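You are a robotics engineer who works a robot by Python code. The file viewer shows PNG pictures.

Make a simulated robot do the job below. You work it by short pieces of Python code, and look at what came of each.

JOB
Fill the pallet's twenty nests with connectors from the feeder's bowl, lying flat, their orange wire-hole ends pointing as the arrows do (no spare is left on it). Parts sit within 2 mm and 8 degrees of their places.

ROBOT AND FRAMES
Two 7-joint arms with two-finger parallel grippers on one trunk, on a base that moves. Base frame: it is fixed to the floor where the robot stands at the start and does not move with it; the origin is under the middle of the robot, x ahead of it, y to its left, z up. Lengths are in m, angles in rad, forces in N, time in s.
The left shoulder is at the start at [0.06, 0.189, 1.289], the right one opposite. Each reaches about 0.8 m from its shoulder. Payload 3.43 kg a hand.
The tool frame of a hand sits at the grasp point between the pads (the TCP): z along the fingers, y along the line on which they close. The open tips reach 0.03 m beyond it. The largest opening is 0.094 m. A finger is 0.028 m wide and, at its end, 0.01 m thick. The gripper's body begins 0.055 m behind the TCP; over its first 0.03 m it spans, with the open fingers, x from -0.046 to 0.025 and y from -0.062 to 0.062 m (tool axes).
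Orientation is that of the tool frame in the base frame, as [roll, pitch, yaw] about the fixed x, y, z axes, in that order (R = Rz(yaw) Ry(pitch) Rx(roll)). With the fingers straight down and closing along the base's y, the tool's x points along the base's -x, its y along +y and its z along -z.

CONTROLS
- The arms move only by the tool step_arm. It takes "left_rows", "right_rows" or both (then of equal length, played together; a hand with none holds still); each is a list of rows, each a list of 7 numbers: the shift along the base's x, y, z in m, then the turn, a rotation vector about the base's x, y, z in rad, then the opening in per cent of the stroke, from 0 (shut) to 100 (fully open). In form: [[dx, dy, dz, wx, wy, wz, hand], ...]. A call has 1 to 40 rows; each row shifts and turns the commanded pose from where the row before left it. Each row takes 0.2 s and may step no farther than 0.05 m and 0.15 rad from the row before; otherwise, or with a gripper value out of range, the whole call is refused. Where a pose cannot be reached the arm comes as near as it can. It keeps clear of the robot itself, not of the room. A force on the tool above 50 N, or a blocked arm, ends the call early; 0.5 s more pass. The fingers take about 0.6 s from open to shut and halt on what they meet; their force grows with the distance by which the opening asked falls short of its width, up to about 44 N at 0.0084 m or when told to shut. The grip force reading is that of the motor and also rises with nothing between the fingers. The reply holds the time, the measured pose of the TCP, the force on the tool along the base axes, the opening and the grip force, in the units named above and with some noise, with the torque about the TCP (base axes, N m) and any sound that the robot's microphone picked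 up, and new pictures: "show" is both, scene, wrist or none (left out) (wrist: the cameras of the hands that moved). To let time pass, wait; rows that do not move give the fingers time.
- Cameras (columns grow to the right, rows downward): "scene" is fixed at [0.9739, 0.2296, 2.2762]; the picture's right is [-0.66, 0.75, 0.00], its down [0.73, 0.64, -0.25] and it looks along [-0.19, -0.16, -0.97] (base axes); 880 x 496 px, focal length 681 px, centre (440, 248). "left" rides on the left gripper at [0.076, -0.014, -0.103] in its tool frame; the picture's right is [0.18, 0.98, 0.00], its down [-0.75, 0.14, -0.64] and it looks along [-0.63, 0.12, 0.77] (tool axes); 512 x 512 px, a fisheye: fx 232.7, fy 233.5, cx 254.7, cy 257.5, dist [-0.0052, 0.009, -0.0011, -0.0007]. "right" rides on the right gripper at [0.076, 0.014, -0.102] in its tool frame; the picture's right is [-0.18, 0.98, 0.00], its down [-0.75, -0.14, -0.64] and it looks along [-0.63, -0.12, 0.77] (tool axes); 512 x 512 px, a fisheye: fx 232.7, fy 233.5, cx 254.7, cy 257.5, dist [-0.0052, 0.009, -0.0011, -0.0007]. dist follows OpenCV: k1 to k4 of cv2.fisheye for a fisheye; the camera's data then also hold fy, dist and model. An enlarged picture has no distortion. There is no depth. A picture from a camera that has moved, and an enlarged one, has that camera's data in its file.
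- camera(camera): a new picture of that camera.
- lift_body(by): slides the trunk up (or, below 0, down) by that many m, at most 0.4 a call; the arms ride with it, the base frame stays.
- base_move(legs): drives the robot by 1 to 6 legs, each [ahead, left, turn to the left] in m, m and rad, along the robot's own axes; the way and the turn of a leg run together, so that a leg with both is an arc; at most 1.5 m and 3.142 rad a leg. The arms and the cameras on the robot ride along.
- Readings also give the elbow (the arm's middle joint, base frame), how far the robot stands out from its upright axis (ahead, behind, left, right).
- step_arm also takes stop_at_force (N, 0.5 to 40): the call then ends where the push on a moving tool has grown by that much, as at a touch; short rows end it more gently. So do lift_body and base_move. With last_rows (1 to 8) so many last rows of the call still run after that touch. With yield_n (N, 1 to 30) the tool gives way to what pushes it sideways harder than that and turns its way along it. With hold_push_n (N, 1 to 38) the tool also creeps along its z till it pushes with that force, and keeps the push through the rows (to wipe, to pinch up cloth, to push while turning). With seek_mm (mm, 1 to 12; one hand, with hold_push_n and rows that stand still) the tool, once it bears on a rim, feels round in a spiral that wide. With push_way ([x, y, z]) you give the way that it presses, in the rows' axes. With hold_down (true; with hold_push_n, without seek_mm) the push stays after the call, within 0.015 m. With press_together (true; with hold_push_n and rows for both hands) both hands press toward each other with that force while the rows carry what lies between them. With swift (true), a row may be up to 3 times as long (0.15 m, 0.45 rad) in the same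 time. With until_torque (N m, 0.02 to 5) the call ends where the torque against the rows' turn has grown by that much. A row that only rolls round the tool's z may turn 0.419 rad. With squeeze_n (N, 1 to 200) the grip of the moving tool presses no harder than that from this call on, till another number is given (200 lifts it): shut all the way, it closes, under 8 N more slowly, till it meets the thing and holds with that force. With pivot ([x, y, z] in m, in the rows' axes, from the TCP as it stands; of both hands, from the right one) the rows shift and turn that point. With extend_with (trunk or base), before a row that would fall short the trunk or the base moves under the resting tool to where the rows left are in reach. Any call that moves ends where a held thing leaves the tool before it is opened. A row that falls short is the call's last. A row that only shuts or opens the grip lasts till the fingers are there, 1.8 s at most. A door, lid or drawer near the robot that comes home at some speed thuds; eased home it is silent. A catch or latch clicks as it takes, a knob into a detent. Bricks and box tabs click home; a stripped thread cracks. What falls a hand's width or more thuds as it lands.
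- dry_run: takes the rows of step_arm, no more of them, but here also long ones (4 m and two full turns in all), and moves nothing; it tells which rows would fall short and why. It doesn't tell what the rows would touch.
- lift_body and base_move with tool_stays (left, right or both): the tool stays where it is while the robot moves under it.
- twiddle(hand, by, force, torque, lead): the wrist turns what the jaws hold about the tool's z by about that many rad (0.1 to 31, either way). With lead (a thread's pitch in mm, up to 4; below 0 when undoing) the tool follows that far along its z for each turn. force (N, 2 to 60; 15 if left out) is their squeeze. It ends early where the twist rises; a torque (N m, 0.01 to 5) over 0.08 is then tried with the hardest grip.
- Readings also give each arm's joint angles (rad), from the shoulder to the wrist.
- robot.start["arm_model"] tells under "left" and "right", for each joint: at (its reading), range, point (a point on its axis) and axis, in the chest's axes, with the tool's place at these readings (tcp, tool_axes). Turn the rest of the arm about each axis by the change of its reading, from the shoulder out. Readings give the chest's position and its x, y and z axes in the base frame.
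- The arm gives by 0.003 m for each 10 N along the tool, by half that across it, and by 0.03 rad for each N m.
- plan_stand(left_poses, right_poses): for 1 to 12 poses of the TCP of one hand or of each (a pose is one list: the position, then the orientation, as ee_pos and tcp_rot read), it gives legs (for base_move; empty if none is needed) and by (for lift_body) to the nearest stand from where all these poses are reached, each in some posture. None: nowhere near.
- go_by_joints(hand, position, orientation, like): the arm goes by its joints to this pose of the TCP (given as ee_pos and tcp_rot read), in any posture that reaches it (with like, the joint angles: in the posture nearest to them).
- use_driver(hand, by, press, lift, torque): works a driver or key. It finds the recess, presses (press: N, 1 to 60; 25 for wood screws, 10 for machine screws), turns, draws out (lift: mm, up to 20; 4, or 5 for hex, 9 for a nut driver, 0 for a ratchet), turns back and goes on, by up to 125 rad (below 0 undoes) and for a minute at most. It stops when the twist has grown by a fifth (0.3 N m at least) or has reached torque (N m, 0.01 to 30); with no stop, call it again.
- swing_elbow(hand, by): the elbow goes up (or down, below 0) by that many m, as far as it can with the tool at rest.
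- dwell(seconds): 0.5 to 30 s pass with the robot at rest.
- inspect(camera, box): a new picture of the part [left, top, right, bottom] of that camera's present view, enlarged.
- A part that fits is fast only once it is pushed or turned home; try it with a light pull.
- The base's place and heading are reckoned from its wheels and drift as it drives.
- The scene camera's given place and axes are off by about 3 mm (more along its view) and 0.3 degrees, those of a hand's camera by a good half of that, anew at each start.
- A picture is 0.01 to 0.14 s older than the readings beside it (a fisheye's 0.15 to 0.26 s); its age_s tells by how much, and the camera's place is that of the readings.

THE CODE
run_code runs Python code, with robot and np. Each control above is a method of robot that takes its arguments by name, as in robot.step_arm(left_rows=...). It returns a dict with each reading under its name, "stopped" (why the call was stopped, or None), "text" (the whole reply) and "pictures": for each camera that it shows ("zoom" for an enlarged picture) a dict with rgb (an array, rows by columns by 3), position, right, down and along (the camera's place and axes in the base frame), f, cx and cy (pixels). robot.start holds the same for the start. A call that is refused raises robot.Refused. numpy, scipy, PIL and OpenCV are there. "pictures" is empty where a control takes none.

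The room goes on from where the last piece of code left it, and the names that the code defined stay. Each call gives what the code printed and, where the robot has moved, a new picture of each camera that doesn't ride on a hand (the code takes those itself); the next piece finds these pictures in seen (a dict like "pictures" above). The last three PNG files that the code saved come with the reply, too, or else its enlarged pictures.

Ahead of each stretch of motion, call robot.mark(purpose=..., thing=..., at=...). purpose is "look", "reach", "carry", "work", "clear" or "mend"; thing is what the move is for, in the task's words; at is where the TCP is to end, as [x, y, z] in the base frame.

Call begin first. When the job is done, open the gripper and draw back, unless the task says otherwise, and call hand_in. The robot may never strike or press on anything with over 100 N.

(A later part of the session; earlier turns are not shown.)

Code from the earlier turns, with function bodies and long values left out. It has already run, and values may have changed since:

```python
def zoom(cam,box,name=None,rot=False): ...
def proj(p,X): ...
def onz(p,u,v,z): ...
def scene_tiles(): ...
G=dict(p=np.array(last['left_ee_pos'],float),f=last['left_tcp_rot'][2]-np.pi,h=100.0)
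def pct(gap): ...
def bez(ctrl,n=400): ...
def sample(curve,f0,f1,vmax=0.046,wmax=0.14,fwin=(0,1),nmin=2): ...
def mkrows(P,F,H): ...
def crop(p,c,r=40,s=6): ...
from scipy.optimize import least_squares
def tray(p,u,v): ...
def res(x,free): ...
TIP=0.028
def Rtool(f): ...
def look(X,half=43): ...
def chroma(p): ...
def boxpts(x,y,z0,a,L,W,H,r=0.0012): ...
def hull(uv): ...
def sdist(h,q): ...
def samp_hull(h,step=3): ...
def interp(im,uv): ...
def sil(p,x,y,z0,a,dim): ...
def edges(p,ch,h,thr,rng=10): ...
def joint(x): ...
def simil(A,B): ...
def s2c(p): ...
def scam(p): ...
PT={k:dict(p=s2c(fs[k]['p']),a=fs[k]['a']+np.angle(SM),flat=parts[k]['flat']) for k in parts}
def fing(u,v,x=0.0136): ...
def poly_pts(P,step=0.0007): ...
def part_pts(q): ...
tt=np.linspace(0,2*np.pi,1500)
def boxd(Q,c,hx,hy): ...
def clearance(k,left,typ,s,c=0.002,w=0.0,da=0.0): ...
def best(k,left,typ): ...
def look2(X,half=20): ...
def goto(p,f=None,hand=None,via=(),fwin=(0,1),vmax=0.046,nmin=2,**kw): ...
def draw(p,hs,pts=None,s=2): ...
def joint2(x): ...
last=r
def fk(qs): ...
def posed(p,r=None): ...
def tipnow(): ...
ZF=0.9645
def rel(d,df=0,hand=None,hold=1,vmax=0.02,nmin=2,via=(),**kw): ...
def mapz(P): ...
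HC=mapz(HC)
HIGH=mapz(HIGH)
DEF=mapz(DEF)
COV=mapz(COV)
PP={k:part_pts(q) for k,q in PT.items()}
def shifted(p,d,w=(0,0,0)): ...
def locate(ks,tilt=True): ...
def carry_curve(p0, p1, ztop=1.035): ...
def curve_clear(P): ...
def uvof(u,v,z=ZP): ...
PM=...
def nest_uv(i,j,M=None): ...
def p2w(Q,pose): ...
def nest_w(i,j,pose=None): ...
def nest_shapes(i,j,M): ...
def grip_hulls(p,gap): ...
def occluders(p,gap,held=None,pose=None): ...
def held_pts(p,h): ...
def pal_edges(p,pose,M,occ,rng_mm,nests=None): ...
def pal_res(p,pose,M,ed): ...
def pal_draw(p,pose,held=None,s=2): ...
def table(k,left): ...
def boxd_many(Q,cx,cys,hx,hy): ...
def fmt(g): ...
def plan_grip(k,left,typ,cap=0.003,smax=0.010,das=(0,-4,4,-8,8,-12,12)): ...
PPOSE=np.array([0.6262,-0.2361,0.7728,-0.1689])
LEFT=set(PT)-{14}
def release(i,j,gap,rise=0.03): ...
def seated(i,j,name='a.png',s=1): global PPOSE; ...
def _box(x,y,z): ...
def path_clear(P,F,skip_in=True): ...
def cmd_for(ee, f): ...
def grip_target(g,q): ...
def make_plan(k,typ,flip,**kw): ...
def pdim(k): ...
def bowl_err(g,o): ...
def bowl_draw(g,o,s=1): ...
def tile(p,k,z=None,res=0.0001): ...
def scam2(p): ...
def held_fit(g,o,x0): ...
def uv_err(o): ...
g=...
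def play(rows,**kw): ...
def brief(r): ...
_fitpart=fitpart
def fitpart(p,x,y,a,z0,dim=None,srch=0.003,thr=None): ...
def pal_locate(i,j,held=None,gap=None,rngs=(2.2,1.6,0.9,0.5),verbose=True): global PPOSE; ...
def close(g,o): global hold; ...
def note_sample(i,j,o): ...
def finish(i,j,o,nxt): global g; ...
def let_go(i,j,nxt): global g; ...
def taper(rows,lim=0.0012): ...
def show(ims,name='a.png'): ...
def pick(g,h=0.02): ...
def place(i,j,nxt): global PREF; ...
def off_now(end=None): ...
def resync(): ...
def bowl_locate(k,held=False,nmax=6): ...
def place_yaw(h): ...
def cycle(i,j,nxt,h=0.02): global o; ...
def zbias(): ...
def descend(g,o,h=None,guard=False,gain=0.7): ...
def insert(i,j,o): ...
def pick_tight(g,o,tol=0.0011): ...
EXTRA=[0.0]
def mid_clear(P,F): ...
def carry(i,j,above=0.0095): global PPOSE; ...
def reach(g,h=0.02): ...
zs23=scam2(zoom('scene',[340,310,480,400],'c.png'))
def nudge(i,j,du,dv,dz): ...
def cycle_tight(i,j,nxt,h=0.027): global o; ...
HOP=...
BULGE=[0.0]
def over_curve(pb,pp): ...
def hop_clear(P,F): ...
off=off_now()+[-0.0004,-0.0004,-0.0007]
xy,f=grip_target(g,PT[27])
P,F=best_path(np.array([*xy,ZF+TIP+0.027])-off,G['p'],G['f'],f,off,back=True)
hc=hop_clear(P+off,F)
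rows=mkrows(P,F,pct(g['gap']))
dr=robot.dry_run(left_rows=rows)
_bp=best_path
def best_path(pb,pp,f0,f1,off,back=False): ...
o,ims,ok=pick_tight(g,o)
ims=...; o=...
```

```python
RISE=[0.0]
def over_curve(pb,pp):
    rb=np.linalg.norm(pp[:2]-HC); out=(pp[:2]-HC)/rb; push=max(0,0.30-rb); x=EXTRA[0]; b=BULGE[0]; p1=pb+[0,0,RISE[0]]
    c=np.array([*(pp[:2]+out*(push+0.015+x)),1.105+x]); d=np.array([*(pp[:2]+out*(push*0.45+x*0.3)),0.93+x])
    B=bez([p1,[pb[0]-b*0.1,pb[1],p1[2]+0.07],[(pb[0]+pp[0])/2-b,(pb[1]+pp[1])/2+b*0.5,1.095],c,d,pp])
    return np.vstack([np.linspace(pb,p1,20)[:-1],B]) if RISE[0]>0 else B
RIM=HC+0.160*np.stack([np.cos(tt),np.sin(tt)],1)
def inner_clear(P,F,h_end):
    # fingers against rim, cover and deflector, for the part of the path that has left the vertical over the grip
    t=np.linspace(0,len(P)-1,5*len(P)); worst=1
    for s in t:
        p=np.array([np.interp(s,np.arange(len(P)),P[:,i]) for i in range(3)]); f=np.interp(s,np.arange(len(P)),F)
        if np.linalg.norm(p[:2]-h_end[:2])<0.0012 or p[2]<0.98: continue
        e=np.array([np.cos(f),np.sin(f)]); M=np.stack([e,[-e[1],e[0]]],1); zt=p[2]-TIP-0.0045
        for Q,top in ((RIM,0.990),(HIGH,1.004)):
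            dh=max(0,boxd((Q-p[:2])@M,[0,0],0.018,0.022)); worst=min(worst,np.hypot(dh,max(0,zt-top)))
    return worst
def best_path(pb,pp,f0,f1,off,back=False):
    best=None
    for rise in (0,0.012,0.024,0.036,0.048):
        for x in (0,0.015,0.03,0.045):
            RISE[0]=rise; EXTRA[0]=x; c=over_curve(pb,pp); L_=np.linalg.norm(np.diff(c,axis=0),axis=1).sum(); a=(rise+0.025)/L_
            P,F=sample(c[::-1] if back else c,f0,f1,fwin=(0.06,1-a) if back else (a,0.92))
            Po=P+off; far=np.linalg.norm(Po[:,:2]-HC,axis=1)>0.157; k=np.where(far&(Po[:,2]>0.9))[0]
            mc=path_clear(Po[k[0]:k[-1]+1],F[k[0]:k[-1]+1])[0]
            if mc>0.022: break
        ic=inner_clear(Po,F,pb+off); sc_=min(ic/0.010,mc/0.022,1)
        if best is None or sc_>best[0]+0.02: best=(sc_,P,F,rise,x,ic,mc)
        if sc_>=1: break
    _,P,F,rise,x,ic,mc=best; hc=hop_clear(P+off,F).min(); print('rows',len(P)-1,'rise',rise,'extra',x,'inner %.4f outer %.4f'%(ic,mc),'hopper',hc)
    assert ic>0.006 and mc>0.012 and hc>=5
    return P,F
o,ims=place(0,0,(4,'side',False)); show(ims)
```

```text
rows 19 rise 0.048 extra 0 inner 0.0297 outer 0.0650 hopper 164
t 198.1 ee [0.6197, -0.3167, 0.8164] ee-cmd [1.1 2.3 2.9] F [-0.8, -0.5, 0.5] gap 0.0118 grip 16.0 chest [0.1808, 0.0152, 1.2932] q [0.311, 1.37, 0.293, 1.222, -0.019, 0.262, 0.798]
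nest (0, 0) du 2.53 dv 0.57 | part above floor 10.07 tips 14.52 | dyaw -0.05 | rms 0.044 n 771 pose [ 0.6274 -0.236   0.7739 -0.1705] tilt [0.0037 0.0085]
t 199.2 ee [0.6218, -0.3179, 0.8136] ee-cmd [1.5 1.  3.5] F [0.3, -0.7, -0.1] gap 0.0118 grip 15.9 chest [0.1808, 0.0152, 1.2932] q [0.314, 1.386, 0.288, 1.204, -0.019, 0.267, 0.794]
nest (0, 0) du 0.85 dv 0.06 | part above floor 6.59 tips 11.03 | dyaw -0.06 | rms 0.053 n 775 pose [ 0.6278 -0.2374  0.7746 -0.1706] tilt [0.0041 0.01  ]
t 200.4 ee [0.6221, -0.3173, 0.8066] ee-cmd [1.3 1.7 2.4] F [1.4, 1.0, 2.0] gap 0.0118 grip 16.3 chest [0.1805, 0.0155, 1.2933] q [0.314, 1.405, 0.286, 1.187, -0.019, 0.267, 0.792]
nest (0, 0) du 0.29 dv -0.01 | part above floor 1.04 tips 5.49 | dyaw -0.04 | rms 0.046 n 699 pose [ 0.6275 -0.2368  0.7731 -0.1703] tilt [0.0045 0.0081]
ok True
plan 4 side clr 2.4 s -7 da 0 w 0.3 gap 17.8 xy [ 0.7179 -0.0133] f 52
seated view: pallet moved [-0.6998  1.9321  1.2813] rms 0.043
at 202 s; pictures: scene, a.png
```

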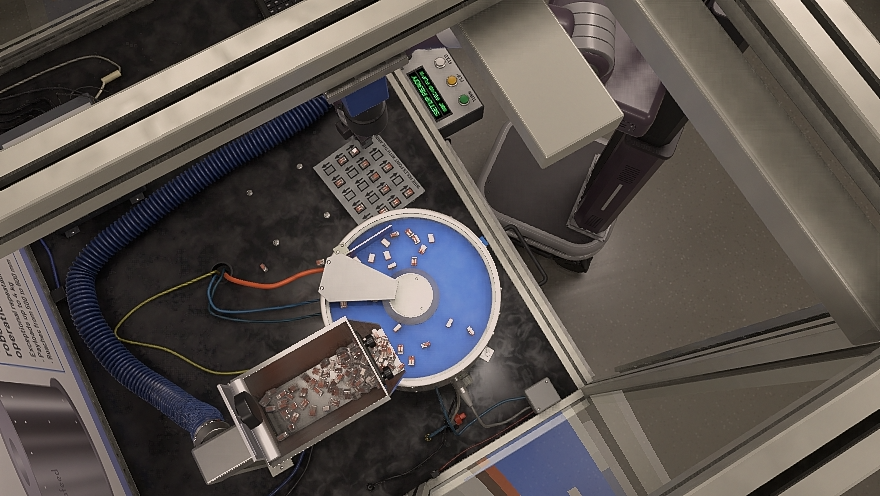

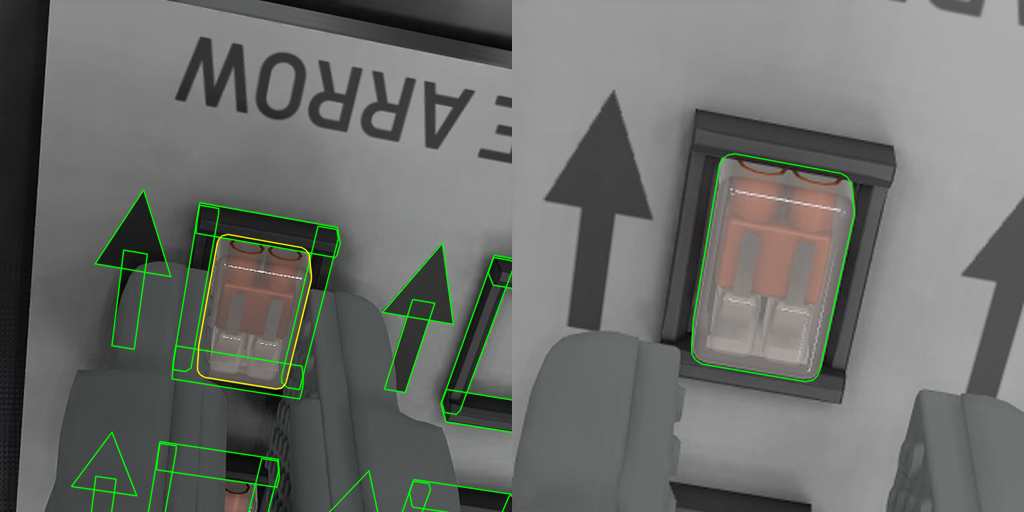

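```python
PREF=np.array([0.6274,-0.2365,0.7736,-0.1698])
print(cycle_tight(3,2,(12,'side',False),0.019))
```

```text
rows 16 rise 0.024 extra 0 inner 0.0206 outer 0.0527 hopper 165
t 205.9 ee [0.7198, -0.0122, 1.0115] ee-cmd [3.9 3.7 1.8] F [-0.4, -0.4, -0.1] gap 0.0177 grip 0.1 chest [0.1815, 0.017, 1.2943] q [1.169, 0.651, 0.367, 1.901, -0.01, 0.232, 1.0]
bowl: shift [-0.7  0.1  0.1] h 19.07 +-0.27 res [0.1 0.1 0.2 0.1 0.4 0.1 0. ] used [2, 1, 6, 8, 11, 9] | part vs map [-0. -0.] 0.1 cov 0.73
   err fwd -1.60 left 0.02 yaw 0.00
   err fwd -1.60 left 0.02 yaw 0.00
   err fwd -1.60 left 0.02 yaw 0.00
t 207.0 ee [0.7165, -0.0128, 1.0054] ee-cmd [1.3 4.  2.7] F [0.1, -0.1, 0.5] gap 0.0177 grip 0.0 chest [0.1816, 0.017, 1.2943] q [1.168, 0.665, 0.377, 1.895, -0.012, 0.211, 1.004]
bowl: shift [ 0.8  0.1 -1.6] h 11.33 +-0.29 res [0.1 0.1 0.3 0.1 0.4 0.1 0.2] used [2, 1, 6, 8, 11, 9] | part vs map [-0.1  0.1] -0.1 cov 0.62
   err fwd 0.12 left -0.85 yaw -0.13
   err fwd 0.12 left -0.85 yaw -0.13
t 208.2 ee [0.7184, -0.0132, 0.9972] ee-cmd [2.8 3.9 1.7] F [-0.5, -0.3, -0.5] gap 0.0177 grip 0.1 chest [0.1817, 0.017, 1.2943] q [1.166, 0.688, 0.382, 1.878, -0.012, 0.201, 1.005]
bowl: shift [-0.  -0.5 -0.8] h 3.88 +-0.25 res [0.1 0.1 0.3 0.1 0.4 0.1 0.1] used [2, 1, 6, 8, 11, 9] | part vs map [-0.  0.] 0.0 cov 0.71
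   err fwd 0.22 left 0.53 yaw -0.06
t 209.0 ee [0.7182, -0.0133, 0.9973] ee-cmd [2.6 3.8 1.8] F [-0.1, -0.6, 1.1] gap 0.0115 grip 16.5 chest [0.1817, 0.017, 1.2943] q [1.164, 0.684, 0.386, 1.885, -0.014, 0.187, 1.009]
bowl: shift [-0.2 -0.6 -0.7] h 4.06 +-0.29 res [0.1 0.1 0.2 0.3 0.2 0.1] used [2, 12, 1, 6, 8, 11]
   held x -7.59 (before closing -7.23) drop 4.06 n 22 sd 1.26
rows 15 rise 0.036 extra 0 inner 0.0130 outer 0.0540 hopper 165
t 212.7 ee [0.7302, -0.2528, 0.8132] ee-cmd [ 3.8  4.  -0.1] F [-0.4, -1.0, -0.1] gap 0.0114 grip 16.6 chest [0.1815, 0.016, 1.2931] q [0.604, 1.447, 0.244, 1.075, 0.0, 0.375, 0.492]
nest (3, 2) du -1.57 dv -1.01 | part above floor 8.98 tips 13.06 | dyaw -0.31 | rms 0.060 n 1503 pose [ 0.6275 -0.236   0.7721 -0.171 ] tilt [-0.0013  0.0058]
t 213.8 ee [0.7267, -0.2544, 0.8123] ee-cmd [1.4 2.8 1.4] F [-0.9, -0.2, -0.1] gap 0.0114 grip 16.1 chest [0.1814, 0.016, 1.2931] q [0.597, 1.452, 0.244, 1.072, 0.0, 0.374, 0.497]
nest (3, 2) du 0.07 dv 1.02 | part above floor 7.56 tips 11.59 | dyaw -0.31 | rms 0.058 n 1444 pose [ 0.626  -0.2359  0.7727 -0.171 ] tilt [0.0036 0.0005]
t 215.0 ee [0.7261, -0.2539, 0.8079] ee-cmd [0.7 2.7 4. ] F [1.3, 1.9, 3.8] gap 0.0114 grip 16.9 chest [0.1813, 0.0165, 1.2932] q [0.597, 1.473, 0.241, 1.054, -0.005, 0.372, 0.504]
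nest (3, 2) du 0.20 dv 0.63 | part above floor 1.99 tips 6.00 | dyaw -0.37 | rms 0.058 n 1377 pose [ 0.6255 -0.2358  0.7739 -0.171 ] tilt [ 0.0068 -0.0008]
ok True
plan 12 side clr 1.9 s -1 da -12 w 0.0 gap 21.3 xy [ 0.7786 -0.0022] f 30
seated view: pallet moved [ 2.0444 -0.935   0.2888] rms 0.064
True
at 217 s; pictures: scene, a.png
```

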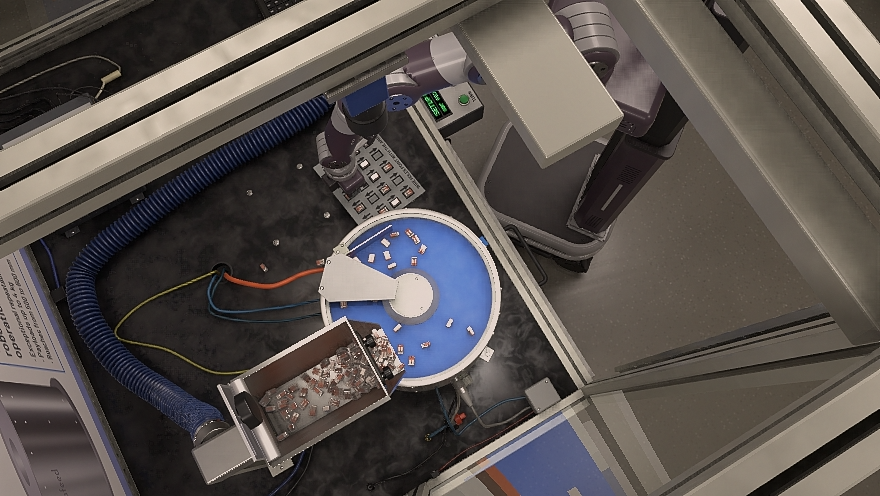

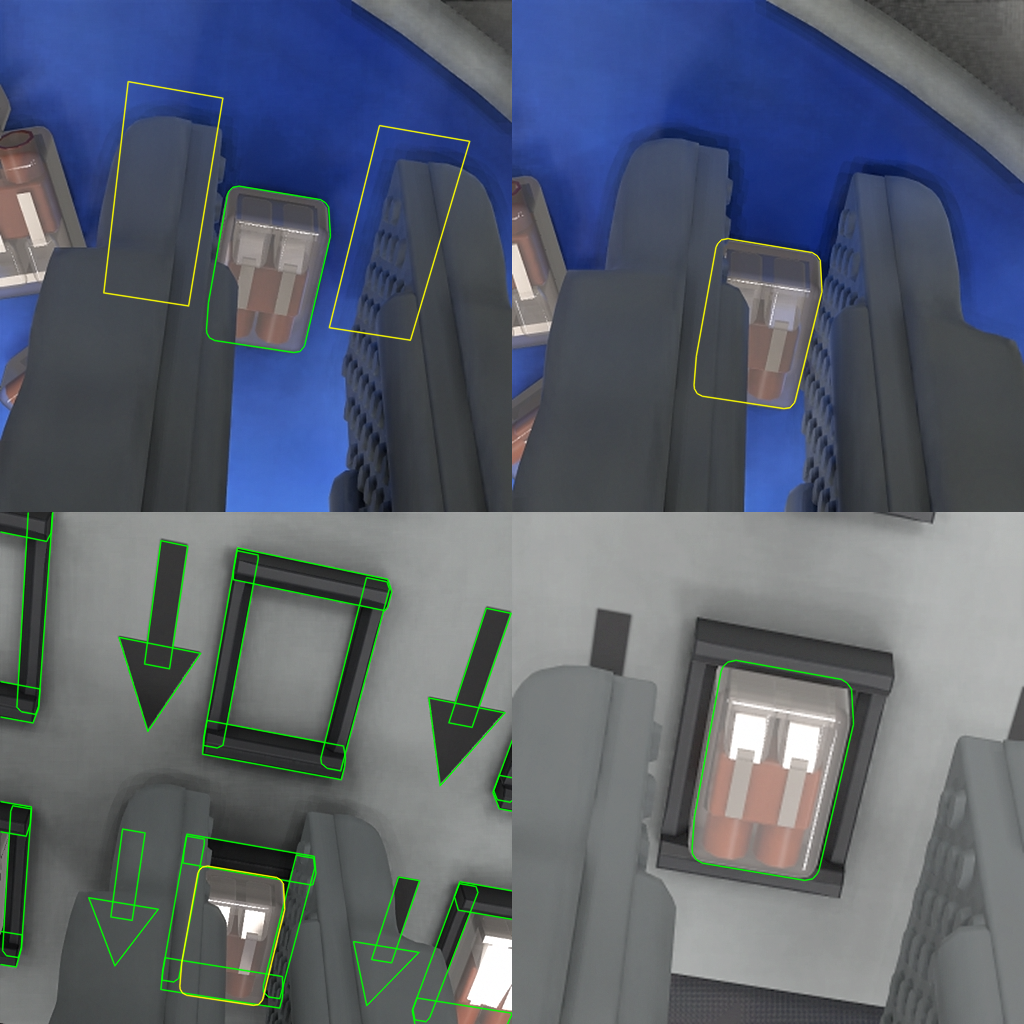

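```python
PREF=np.array([0.6268,-0.2362,0.7735,-0.1700])
print(cycle_tight(2,3,(7,'end',False),0.021))
```

```text
rows 14 rise 0 extra 0 inner 0.0266 outer 0.0427 hopper 103
t 220.5 ee [0.7799, -0.0029, 1.0161] ee-cmd [3.4 2.3 3.7] F [0.4, -0.6, 0.7] gap 0.0216 grip 0.0 chest [0.1816, 0.0169, 1.294] q [1.206, 0.721, 0.365, 1.649, -0.012, 0.407, 0.59]
bowl: shift [-0.9 -0.3 -1.3] h 22.32 +-0.25 res [0.1 0.1 0.1 0.  0.1 0.1 0.1] used [7, 3, 8, 2, 1, 6] | part vs map [ 0.  -0.1] -0.5 cov 0.87
   err fwd 0.05 left 0.78 yaw -0.77
   err fwd 0.05 left 0.78 yaw -0.77
   err fwd 0.05 left 0.78 yaw -0.77
t 221.6 ee [0.7792, -0.0014, 1.006] ee-cmd [2.9 3.3 2.4] F [-0.1, -1.2, 0.2] gap 0.0216 grip 0.0 chest [0.1817, 0.0169, 1.294] q [1.208, 0.745, 0.372, 1.635, -0.012, 0.389, 0.588]
bowl: shift [-0.6 -0.6 -0.9] h 12.57 +-0.23 res [0.  0.1 0.2 0.2 0.  0.  0.1] used [7, 3, 11, 8, 2, 1] | part vs map [-0.  0.] -0.2 cov 0.84
   err fwd -0.15 left -0.33 yaw -0.53
   err fwd -0.15 left -0.33 yaw -0.53
t 222.8 ee [0.7783, -0.0012, 0.997] ee-cmd [2.  3.7 1.8] F [0.0, 0.2, -0.7] gap 0.0216 grip 0.0 chest [0.1817, 0.017, 1.294] q [1.21, 0.764, 0.377, 1.625, -0.014, 0.374, 0.588]
bowl: shift [ 0.2 -0.2  0.1] h 4.55 +-0.23 res [0.1 0.1 0.3 0.2 0.  0.  0.1] used [7, 3, 11, 8, 2, 1] | part vs map [-0.1  0. ] 0.2 cov 0.73
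   err fwd -0.51 left -0.85 yaw -0.15
t 224.0 ee [0.7782, -0.0013, 0.9969] ee-cmd [1.9 3.6 1.7] F [0.1, -0.5, 0.1] gap 0.0116 grip 16.8 chest [0.1817, 0.0169, 1.294] q [1.208, 0.766, 0.377, 1.621, -0.014, 0.38, 0.588]
bowl: shift [ 0.5 -0.4 -0.1] h 4.29 +-0.25 res [0.1 0.1 0.3 0.2 0.  0. ] used [7, 3, 11, 8, 2, 1]
   held x 0.26 (before closing -0.47) drop 4.29 n 18 sd 0.10
rows 14 rise 0 extra 0 inner 0.0182 outer 0.0333 hopper 103
t 227.5 ee [0.7051, -0.2098, 0.8166] ee-cmd [2.8 2.  2.8] F [0.6, -0.1, 0.9] gap 0.0115 grip 16.0 chest [0.1818, 0.0154, 1.2927] q [0.649, 1.306, 0.412, 1.204, -0.016, 0.223, 0.459]
nest (2, 3) du -0.09 dv 0.05 | part above floor 9.47 tips 13.76 | dyaw -0.33 | rms 0.057 n 1218 pose [ 0.6269 -0.2367  0.7748 -0.1713] tilt [0.0024 0.0052]
t 228.9 ee [0.705, -0.2083, 0.8074] ee-cmd [2.7 3.5 2.4] F [0.7, 0.4, 1.8] gap 0.0115 grip 15.9 chest [0.1815, 0.0154, 1.2928] q [0.651, 1.335, 0.408, 1.18, -0.014, 0.222, 0.457]
nest (2, 3) du 0.28 dv -0.36 | part above floor 1.26 tips 5.55 | dyaw -0.34 | rms 0.053 n 1066 pose [ 0.6272 -0.2356  0.7739 -0.1715] tilt [0.0035 0.0048]
ok True
plan 7 end clr 3.0 s 6 da 0 w 0.0 gap 23.8 xy [0.7496 0.0004] f 101
seated view: pallet moved [-0.149  -1.4607  0.8857] rms 0.051
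True
at 231 s; pictures: scene, a.png
```

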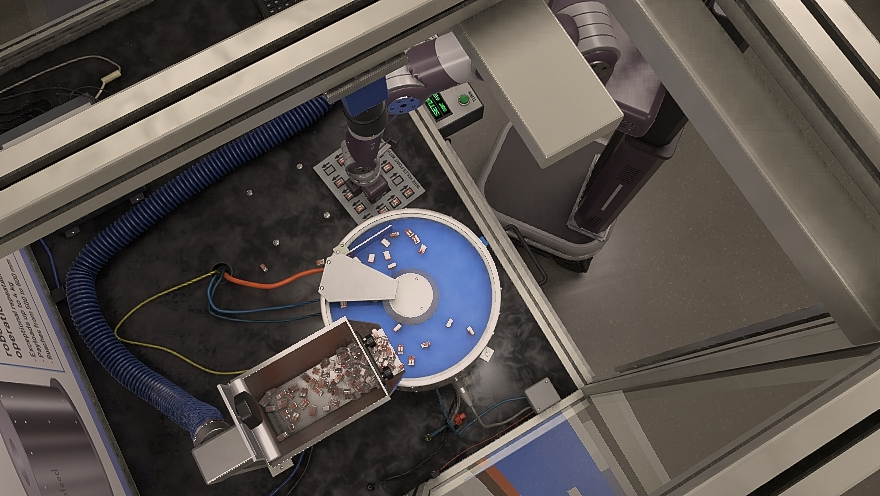

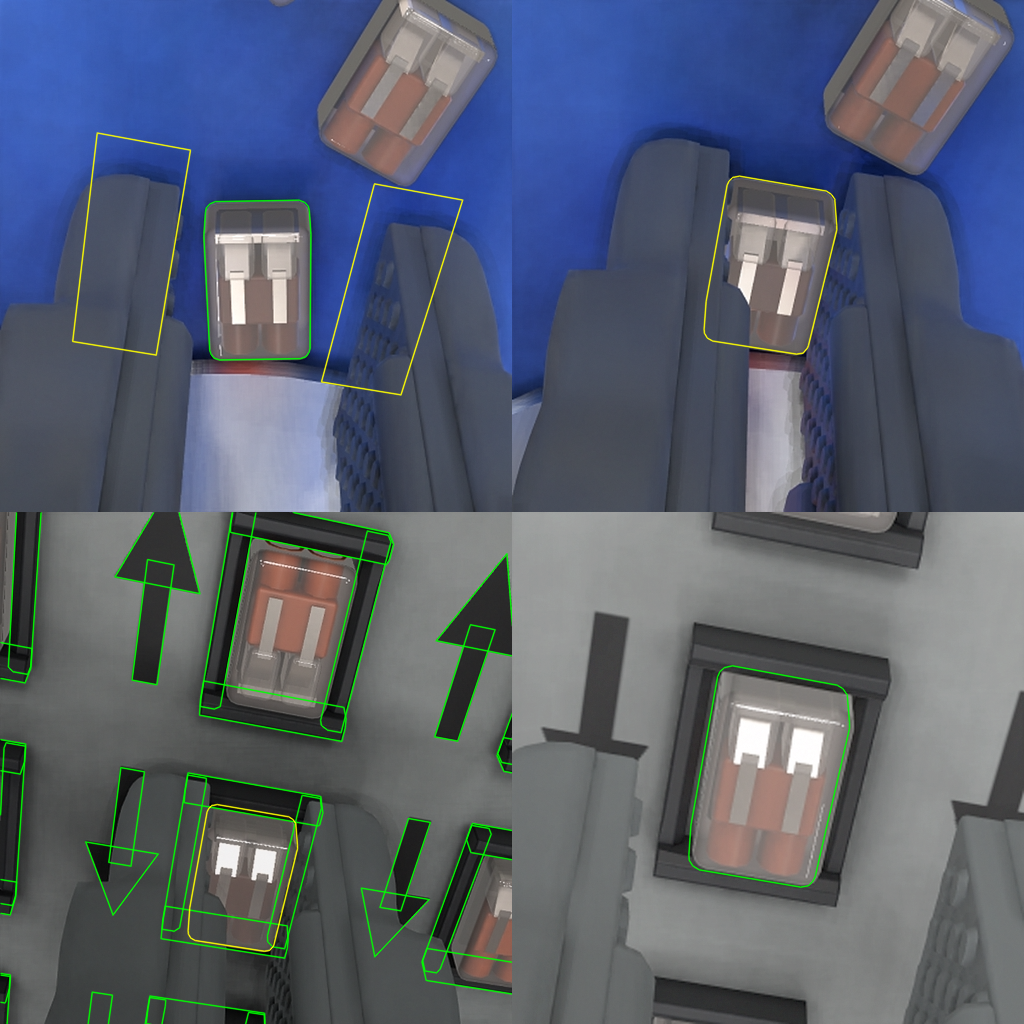

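```python
def _pal(i,j,held=None,gap=None,rngs=(2.2,1.0,0.5),verbose=True):
    global PPOSE
    gap=last['left_finger_gap'] if gap is None else gap
    tp,fy=tipnow(); c=np.array([tp[0],tp[1],PPOSE[2]]); e=np.array([np.cos(fy),np.sin(fy),0]); n=np.array([-e[1],e[0],0])
    vs=[look(c-0.012*e,50),look(c+0.045*n,52),look(c-0.045*n,52)]
    allN=np.array([nest_w(a,b) for a in range(4) for b in range(5)])
    for sg in (1,-1):
        X=c+sg*0.085*n+0.025*e
        if np.linalg.norm(allN-X,axis=1).min()<0.028: vs.append(look(X,40))
    x=np.array([*PPOSE,0,0])
    for rng in rngs:
        eds=[pal_edges(shifted(v,0,(x[4],x[5],0)),x[:4],PM,occluders(v,gap,held,x[:4]),rng) for v in vs]
        def rs(x): return np.concatenate([pal_res(shifted(v,0,(x[4],x[5],0)),x[:4],PM,e) for v,e in zip(vs,eds) if e]+[x[4:6]*30])
        s=least_squares(rs,x,x_scale=[.001]*3+[.01]*3,loss='soft_l1',f_scale=0.1,max_nfev=8); x=s.x
    v=shifted(vs[0],0,(x[4],x[5],0)); pose=x[:4]; PPOSE=pose.copy()
    pt=v['tip']+(v['R']@np.array([held['x'],held.get('y',0),held['drop']]) if held else 0)
    d=nest_w(i,j,pose)-pt; yaw=np.arctan2(-v['R'][1,0],-v['R'][0,0]); dy=(pose[3]-yaw+np.pi/4)%(np.pi/2)-np.pi/4
    U=np.array([np.cos(pose[3]),np.sin(pose[3])]); V=np.array([-U[1],U[0]])
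    if verbose: print('nest',(i,j),'du %.2f dv %.2f | part above floor %.2f tips %.2f | dyaw %.2f | rms %.3f n %d'%(d[:2]@U*1e3,d[:2]@V*1e3,-d[2]*1e3,(v['tip'][2]-pose[2])*1e3,np.degrees(dy),np.std(s.fun),len(s.fun)),'pose',pose,'tilt',v['R'][:2,2])
    return dict(d=d,dyaw=dy,tiph=v['tip'][2]-pose[2],view=v,pose=pose,rms=np.std(s.fun),n=len(s.fun))
PREF=np.array([0.6270,-0.2360,0.7736,-0.1710])
print(cycle(3,0,(3,'side',True),0.019))
```

```text
rows 22 rise 0 extra 0 inner 0.0321 outer 0.0452 hopper 129
t 235.6 ee [0.7488, 0.0014, 1.0119] ee-cmd [1.4 3.3 2.1] F [-0.3, -0.1, 0.5] gap 0.0237 grip 0.0 chest [0.1813, 0.017, 1.2958] q [1.215, 0.667, 0.41, 1.752, 0.0, 0.312, 1.812]
bowl: shift [-0.1 -0.1 -0.9] h 18.46 +-0.24 res [0.1 0.  0.2 0.2 0.1 0.2 0. ] used [3, 2, 1, 11, 8, 6] | part vs map [0. 0.] -0.2 cov 1.00
   err fwd -1.09 left -0.87 yaw -0.43
   err fwd -1.09 left -0.87 yaw -0.43
t 236.9 ee [0.7508, -0.001, 0.998] ee-cmd [2.7 1.5 2.9] F [0.2, -0.5, 0.1] gap 0.0237 grip 0.1 chest [0.1808, 0.0168, 1.2885] q [1.211, 0.689, 0.415, 1.737, 0.0, 0.302, 1.815]
bowl: shift [-1.4  1.8 -0.7] h 4.75 +-0.22 res [0.1 0.  0.2 0.2 0.1 0.2 0. ] used [3, 2, 1, 11, 8, 6] | part vs map [ 0. -0.] -0.1 cov 1.00
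   err fwd -0.48 left -0.24 yaw -0.39
t 238.0 ee [0.7506, 0.0009, 0.9976] ee-cmd [2.5 3.4 2.5] F [-0.3, -0.9, -0.4] gap 0.0174 grip 12.8 chest [0.1808, 0.0167, 1.2885] q [1.215, 0.691, 0.414, 1.733, 0.0, 0.309, 1.812]
bowl: shift [-1.2 -0.6 -0.6] h 4.52 +-0.25 res [0.1 0.  0.1 0.2 0.1 0.2] used [3, 2, 1, 11, 8, 6]
   held x 5.62 (before closing 6.48) drop 4.52 n 69 sd 0.36
rows 16 rise 0 extra 0 inner 0.0163 outer 0.0400 hopper 128
t 242.0 ee [0.7225, -0.3294, 0.8158] ee-cmd [2.  1.3 2.1] F [-0.2, 0.2, 1.0] gap 0.0174 grip 13.1 chest [0.1804, 0.015, 1.2882] q [0.471, 1.571, 0.168, 0.817, 0.003, 0.59, 2.185]
nest (3, 0) du -0.25 dv 1.32 | part above floor 9.96 tips 14.50 | dyaw 0.02 | rms 0.057 n 1473 pose [ 0.6264 -0.2361  0.7733 -0.1698] tilt [-0.0047  0.0056]
t 243.6 ee [0.7222, -0.3287, 0.8067] ee-cmd [1.7 1.2 3. ] F [0.5, 0.6, 2.8] gap 0.0174 grip 12.9 chest [0.1801, 0.0153, 1.2882] q [0.471, 1.609, 0.155, 0.784, 0.002, 0.593, 2.185]
nest (3, 0) du 0.10 dv 0.27 | part above floor 1.12 tips 5.67 | dyaw -0.00 | rms 0.058 n 1342 pose [ 0.6263 -0.2366  0.773  -0.1692] tilt [-0.0033  0.0054]
ok True
plan 3 side clr 3.0 s -8 da 0 w 0.0 gap 18.3 xy [ 0.7471 -0.0208] f 72
seated view: pallet moved [0.9642 0.3814 0.3676] rms 0.063
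True
at 245 s; pictures: scene, a.png
```

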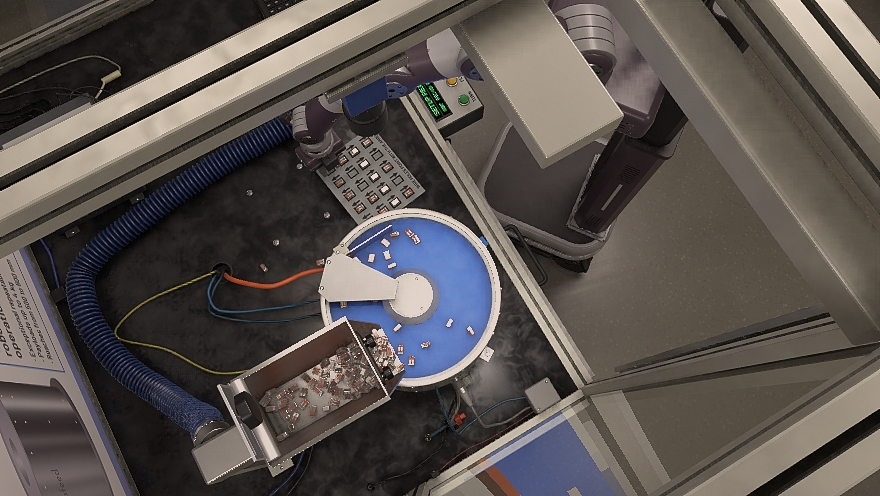

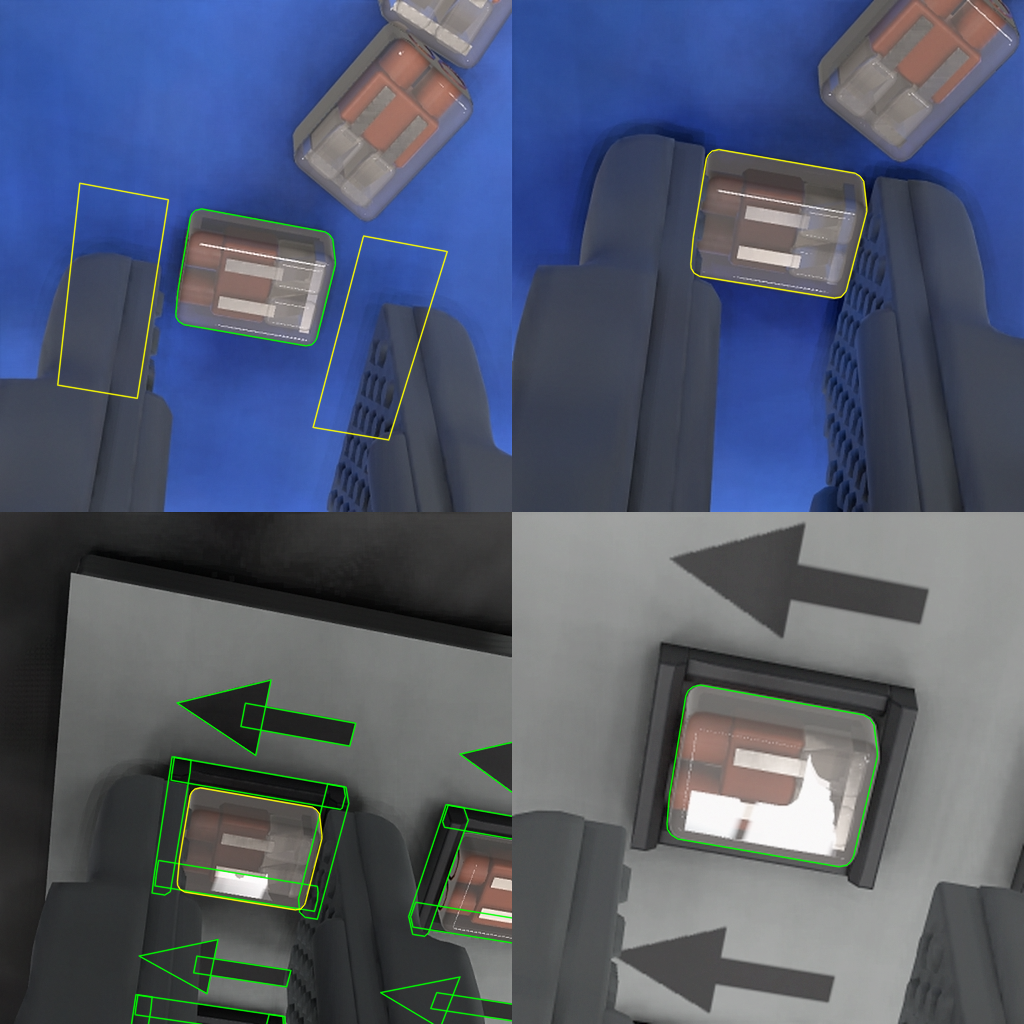

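```python
PREF=np.array([0.6268,-0.2362,0.7735,-0.1703])
print(cycle(0,1,(2,'side',True),0.019))
```

```text
rows 15 rise 0 extra 0 inner 0.0146 outer 0.0423 hopper 135
t 248.9 ee [0.749, -0.019, 1.0123] ee-cmd [3.7 3.7 2.6] F [0.9, -0.3, -0.2] gap 0.0188 grip 0.1 chest [0.1807, 0.0182, 1.2886] q [1.159, 0.609, 0.482, 1.707, 0.0, 0.342, 1.372]
bowl: shift [-1.1 -0.6 -0.8] h 18.97 +-0.26 res [0.  0.1 0.2 0.  0.4 0.1 0.1] used [2, 1, 6, 8, 11, 9] | part vs map [-0.1  0. ] -1.0 cov 0.81
   err fwd -1.29 left 0.25 yaw -1.43
   err fwd -1.29 left 0.25 yaw -1.43
t 250.3 ee [0.7465, -0.0208, 0.9974] ee-cmd [1.7 2.7 2.6] F [0.8, 0.0, 0.3] gap 0.0188 grip 0.1 chest [0.1808, 0.0181, 1.2886] q [1.155, 0.646, 0.494, 1.686, 0.0, 0.319, 1.344]
bowl: shift [-0.3  0.1 -0.1] h 4.77 +-0.25 res [0.  0.  0.2 0.1 0.4 0.1 0.1] used [2, 1, 6, 8, 11, 9] | part vs map [-0.1  0. ] -1.1 cov 0.76
   err fwd 0.26 left -1.09 yaw 0.19
t 251.3 ee [0.7462, -0.0209, 0.9972] ee-cmd [1.4 2.6 2.4] F [-0.1, -0.3, -0.1] gap 0.0116 grip 17.2 chest [0.1824, 0.0174, 1.2894] q [1.154, 0.686, 0.426, 1.728, 0.0, 0.309, 1.346]
bowl: shift [ 0.9 -0.   0.1] h 4.82 +-0.29 res [0.  0.1 0.2 0.1 0.4 0.1] used [2, 1, 6, 8, 11, 9]
   held x 7.82 (before closing 7.73) drop 4.82 n 18 sd 0.78
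rows 16 rise 0 extra 0 inner 0.0133 outer 0.0298 hopper 136
t 255.2 ee [0.6263, -0.2762, 0.8152] ee-cmd [0.9 3.  1.3] F [-0.4, -0.3, 0.4] gap 0.0115 grip 17.6 chest [0.1814, 0.0161, 1.2896] q [0.384, 1.26, 0.449, 1.257, -0.037, 0.178, 0.744]
nest (0, 1) du 1.28 dv 0.19 | part above floor 9.26 tips 14.13 | dyaw -0.21 | rms 0.052 n 1695 pose [ 0.6268 -0.2353  0.7731 -0.1702] tilt [0.0073 0.0059]
t 256.6 ee [0.6281, -0.2764, 0.8073] ee-cmd [2.  2.8 3.3] F [0.3, 1.0, 5.1] gap 0.0115 grip 17.3 chest [0.181, 0.0164, 1.2897] q [0.387, 1.293, 0.442, 1.229, -0.035, 0.178, 0.74]
nest (0, 1) du 0.32 dv -0.43 | part above floor 0.72 tips 5.61 | dyaw -0.18 | rms 0.051 n 1464 pose [ 0.6275 -0.236   0.7737 -0.1688] tilt [0.0088 0.0028]
ok True
plan 2 side clr 3.0 s -8 da 0 w 0.0 gap 18.3 xy [ 0.7445 -0.0397] f 82
seated view: pallet moved [ 0.3064 -0.4488  0.6839] rms 0.056
True
at 259 s; pictures: scene, a.png
```

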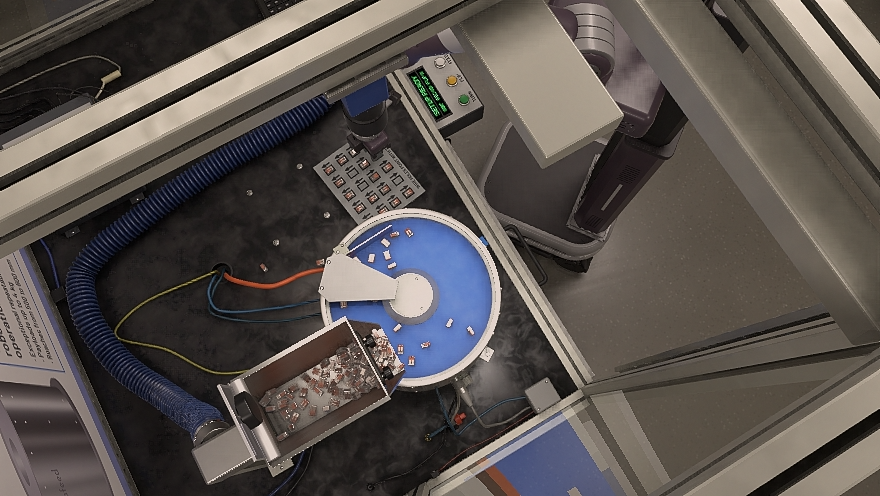

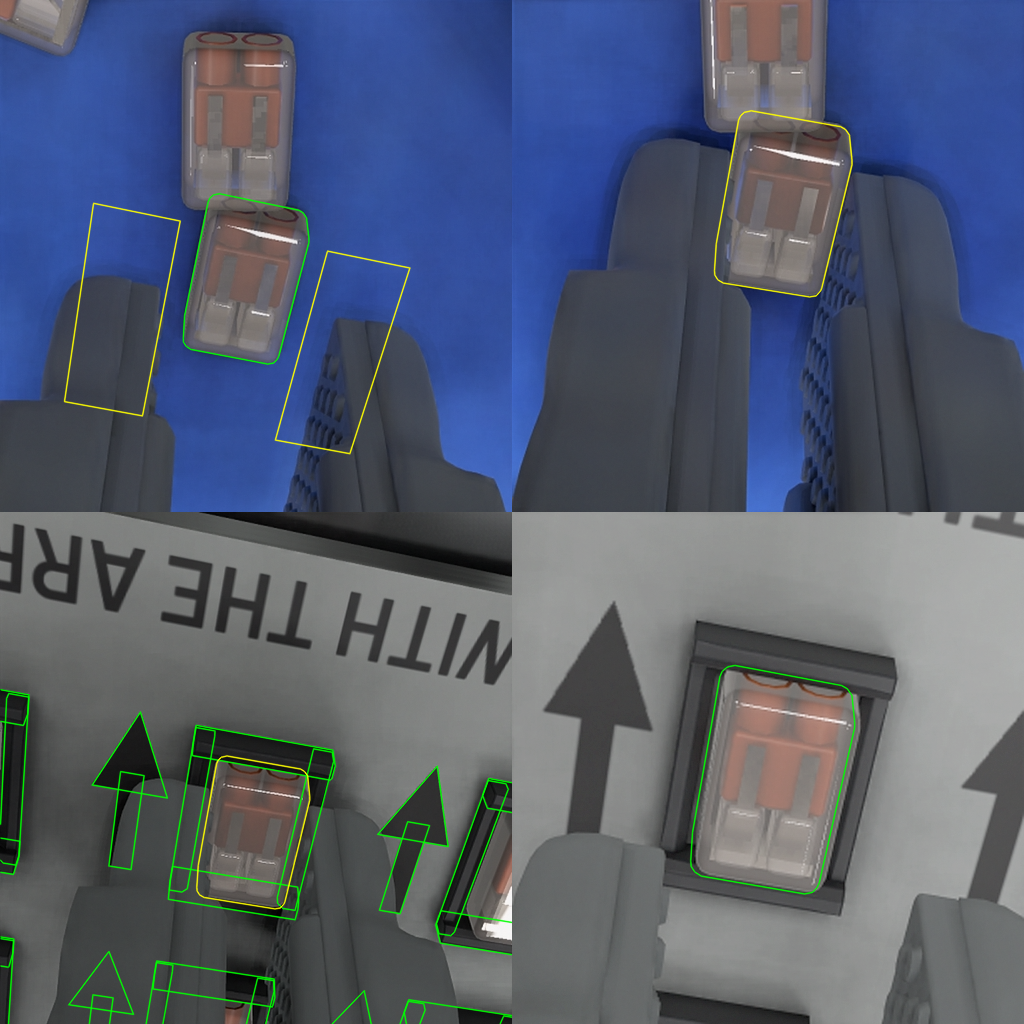

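```python
def refresh(update=()):
    T=[scam2(p) for p in scene_tiles()]
    for k in sorted(LEFT):
        X=[*PT[k]['p'],ZF+0.004]; t_=max(T,key=lambda t:min(*proj(t,X),*(np.array([880,496])-proj(t,X))))
        f_=_fitpart(t_,*PT[k]['p'],PT[k]['a'],ZF,dim=pdim(k),srch=0.002)
        print(k,np.round((f_['p']-PT[k]['p'])*1e3,1),round(np.degrees(f_['a']-PT[k]['a']),1),round(f_['cov'],2),end=' | ')
        if k in update and f_['cov']>0.8: PT[k]['p']=f_['p']; PT[k]['a']=f_['a']; PP[k]=part_pts(PT[k])
    print()
refresh((2,)); g=make_plan(2,'side',True)
print(cycle(0,3,(8,'side',False),0.019))
```

```text
1 [-0.5 -0.1] 0.0 1.0 | 2 [-0.7 -1.4] -2.4 1.0 | 6 [-0.4 -0.2] -0.1 1.0 | 8 [-0.4 -0.2] -0.0 1.0 | 9 [-0.4 -0.3] -0.2 1.0 | 11 [-0.3 -0.2] -0.0 1.0 | 21 [ 0.1 -0.1] -0.5 0.75 | 22 [0.1 0. ] -0.1 0.89 | 26 [ 0.2 -0.3] -0.2 0.95 | 28 [ 0.3 -0.3] -0.3 0.91 | 29 [ 0.1 -0.3] -0.2 1.0 | 30 [ 0.  -0.3] 0.0 0.89 | 
plan 2 side clr 3.0 s -9 da 4 w 0.1 gap 19.6 xy [ 0.7438 -0.0402] f 84
rows 19 rise 0.012 extra 0 inner 0.0133 outer 0.0480 hopper 145
t 263.2 ee [0.7454, -0.0391, 1.0121] ee-cmd [3.4 3.3 2.2] F [0.0, -0.9, -0.3] gap 0.0197 grip 0.1 chest [0.182, 0.0171, 1.288] q [1.103, 0.616, 0.478, 1.71, -0.003, 0.34, 1.628]
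bowl: shift [-1.1 -0.9 -0.8] h 18.76 +-0.30 res [0.3 0.1 0.2 0.3 0.1] used [1, 8, 11, 9] | part vs map [0.1 0. ] -0.3 cov 1.00
   err fwd -0.24 left 0.19 yaw -0.73
   err fwd -0.24 left 0.19 yaw -0.73
t 264.5 ee [0.7438, -0.0401, 0.9983] ee-cmd [2.  2.5 3.2] F [0.4, 0.7, -0.6] gap 0.0197 grip 0.0 chest [0.182, 0.0171, 1.288] q [1.101, 0.651, 0.49, 1.691, -0.003, 0.312, 1.628]
bowl: shift [-0.6 -0.1 -0.7] h 5.15 +-0.28 res [0.1 0.2 0.2 0.1] used [8, 11, 9] | part vs map [0.  0.1] -0.6 cov 0.99
   err fwd 0.12 left -0.83 yaw -0.89
   height corrected
t 265.6 ee [0.7438, -0.0391, 0.9965] ee-cmd [2.  3.5 2.2] F [-0.7, -0.2, 0.4] gap 0.0118 grip 16.4 chest [0.182, 0.0171, 1.288] q [1.103, 0.656, 0.489, 1.686, -0.002, 0.319, 1.627]
bowl: shift [-0.5 -1.  -0.7] h 3.32 +-0.36 res [0.2 0.1 0.3 0.2] used [1, 8, 11, 9]
   held x 7.59 (before closing 8.91) drop 3.32 n 33 sd 0.70
rows 20 rise 0.024 extra 0 inner 0.0136 outer 0.0503 hopper 144
t 270.3 ee [0.6402, -0.1985, 0.8127] ee-cmd [1.2 2.2 0.2] F [-0.1, -0.1, 1.0] gap 0.0118 grip 15.8 chest [0.1804, 0.0161, 1.2898] q [0.569, 1.169, 0.579, 1.36, -0.023, 0.037, 0.539]
nest (0, 3) du 1.24 dv -0.01 | part above floor 9.06 tips 12.38 | dyaw 0.12 | rms 0.047 n 1140 pose [ 0.6271 -0.2367  0.7723 -0.1685] tilt [0.0005 0.0043]
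t 271.7 ee [0.6416, -0.1991, 0.8069] ee-cmd [1.8 1.7 3.2] F [-0.5, 0.3, 4.1] gap 0.0118 grip 15.9 chest [0.1807, 0.0165, 1.2885] q [0.571, 1.199, 0.572, 1.333, -0.017, 0.04, 0.532]
nest (0, 3) du -0.11 dv 0.34 | part above floor 2.21 tips 5.54 | dyaw 0.12 | rms 0.047 n 996 pose [ 0.6273 -0.2368  0.7734 -0.1684] tilt [0.0018 0.0035]
ok True
plan 8 side clr 2.4 s 1 da 0 w 0.3 gap 17.8 xy [ 0.8066 -0.0479] f 62
seated view: pallet moved [-0.1874  0.4494  1.0127] rms 0.045
True
at 274 s; pictures: scene, a.png
```

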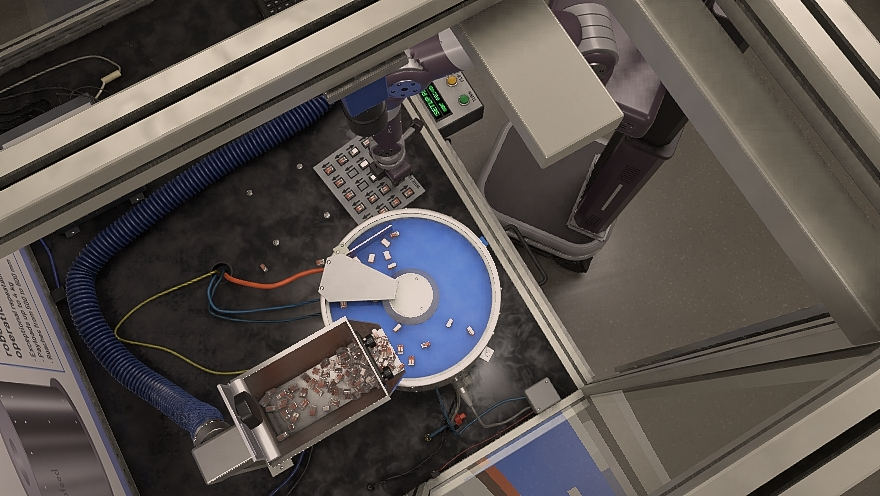

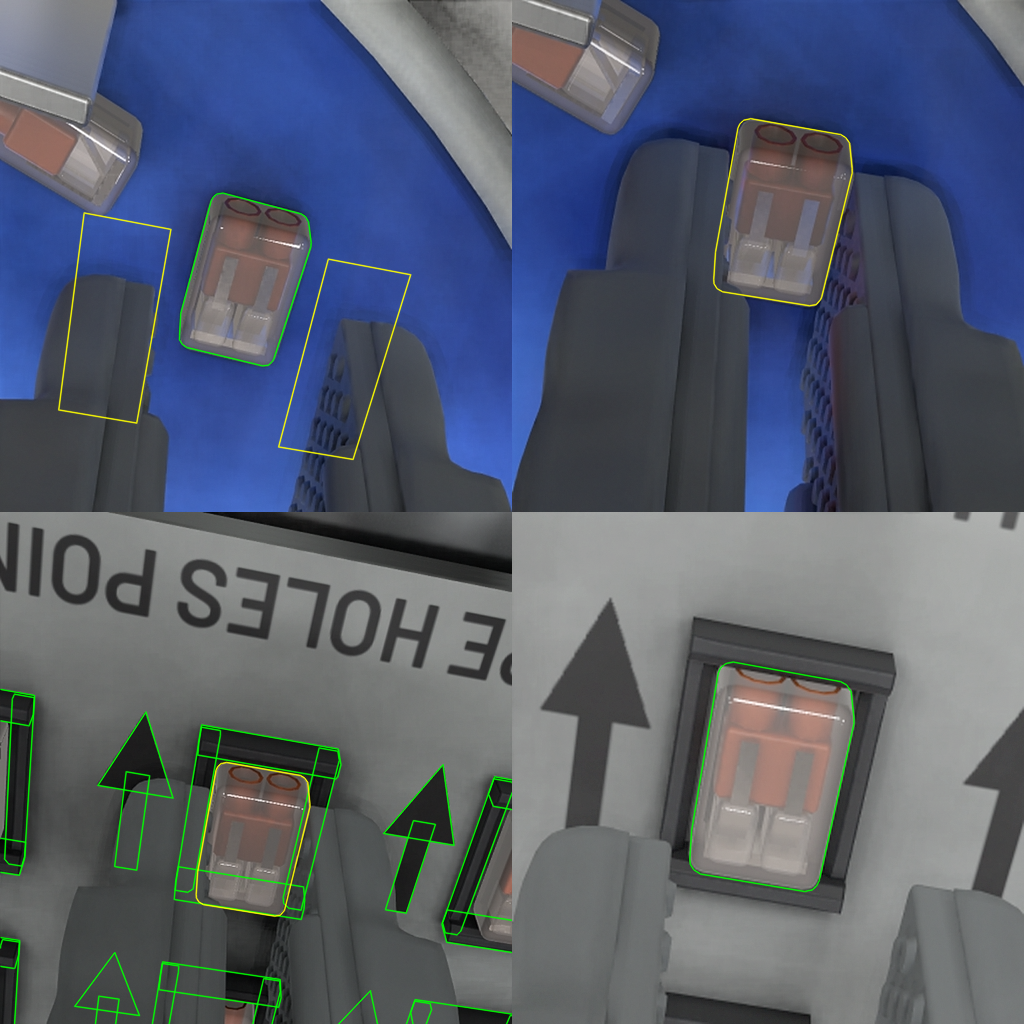

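```python
def high_room(g):
    xy,f=grip_target(g,PT[g['k']]); e=np.array([np.cos(f),np.sin(f)]); M=np.stack([e,[-e[1],e[0]]],1)
    out=[]
    for Q in (poly_pts(COV),poly_pts(DEF)):
        Q=(Q-xy)@M; out+=[boxd(Q,[0,0],0.0138,g['gap']/2+0.0105),boxd(Q,[0,0],0.0138,g['gap']/2+0.015)]
    return np.round(np.array(out)*1e3,1)
hr=high_room(g); print('cover (tip, upper), deflector (tip, upper)',hr)
print(cycle_tight(2,1,(9,'side',False),0.021 if hr.min()>5 else 0.045)); print(high_room(g))
```

```text
cover (tip, upper), deflector (tip, upper) [16.7 13.4 22.2 21.1]
rows 14 rise 0 extra 0 inner 0.0104 outer 0.0466 hopper 101
t 277.2 ee [0.8087, -0.0487, 1.0132] ee-cmd [3.9 1.5 1.1] F [0.5, 0.3, -0.2] gap 0.0176 grip 0.0 chest [0.1813, 0.0167, 1.2883] q [1.103, 0.771, 0.382, 1.463, -0.01, 0.529, 1.239]
bowl: shift [-0.4  0.  -0.6] h 20.14 +-0.45 res [0.2 0.1 0.1] used [6, 9] | part vs map [-0.  -0.1] -0.4 cov 1.00
   err fwd -0.36 left 1.58 yaw -0.33
   err fwd -0.36 left 1.58 yaw -0.33
   err fwd -0.36 left 1.58 yaw -0.33
t 278.3 ee [0.8063, -0.0482, 1.0055] ee-cmd [2.6 1.7 1.5] F [0.2, 0.0, -0.5] gap 0.0176 grip 0.0 chest [0.1813, 0.0166, 1.2883] q [1.105, 0.78, 0.393, 1.464, -0.01, 0.508, 1.239]
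bowl: shift [-0.8  0.6 -0.6] h 12.35 +-0.50 res [0. 0.] used [9] | part vs map [0. 0.] -0.1 cov 0.64
   err fwd 0.09 left -1.37 yaw 0.19
   err fwd 0.09 left -1.37 yaw 0.19
t 279.5 ee [0.8054, -0.048, 0.9978] ee-cmd [1.  2.2 2.3] F [0.0, 0.3, 0.2] gap 0.0176 grip 0.1 chest [0.1814, 0.0167, 1.2883] q [1.103, 0.798, 0.398, 1.456, -0.01, 0.496, 1.241]
bowl: shift [-0.4 -0.  -0.6] h 4.66 +-0.49 res [0. 0.] used [9] | part vs map [0. 0.] 0.0 cov 0.62
   err fwd 0.71 left -1.58 yaw 0.28
t 280.3 ee [0.8054, -0.0478, 0.9976] ee-cmd [1.  2.4 2.1] F [0.0, -0.5, -0.1] gap 0.0117 grip 15.4 chest [0.1813, 0.0167, 1.2883] q [1.105, 0.798, 0.398, 1.456, -0.005, 0.492, 1.241]
bowl: shift [-0.7  0.  -0.7] h 4.42 +-0.59 res [0.] used [9]
   held x 0.33 (before closing 0.30) drop 4.42 n 27 sd 1.13
rows 15 rise 0.024 extra 0 inner 0.0102 outer 0.0519 hopper 101
t 284.0 ee [0.6908, -0.2863, 0.8153] ee-cmd [1.5 3.6 1.1] F [0.0, 0.5, 0.4] gap 0.0117 grip 15.4 chest [0.1809, 0.0169, 1.2893] q [0.485, 1.36, 0.384, 1.026, -0.005, 0.375, 0.609]
nest (2, 1) du 0.70 dv -0.97 | part above floor 10.20 tips 14.62 | dyaw 0.05 | rms 0.064 n 2089 pose [ 0.6268 -0.2356  0.7727 -0.1707] tilt [0.002  0.0044]
t 285.6 ee [0.6918, -0.2875, 0.808] ee-cmd [2.2 3.1 4. ] F [0.1, -0.8, 2.0] gap 0.0117 grip 15.3 chest [0.1806, 0.0172, 1.2894] q [0.483, 1.398, 0.372, 0.993, -0.005, 0.38, 0.611]
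nest (2, 1) du 0.33 dv -0.01 | part above floor 1.24 tips 5.67 | dyaw 0.06 | rms 0.077 n 1854 pose [ 0.6276 -0.2358  0.7743 -0.1705] tilt [0.0025 0.0027]
ok True
plan 9 side clr 1.5 s 1 da 0 w 0.6 gap 17.1 xy [ 0.8316 -0.067 ] f 31
seated view: pallet moved [ 0.9308  0.1362 -0.0612] rms 0.062
True
[2.7 1.5 4.9 1.8]
at 287 s; pictures: scene, a.png
```

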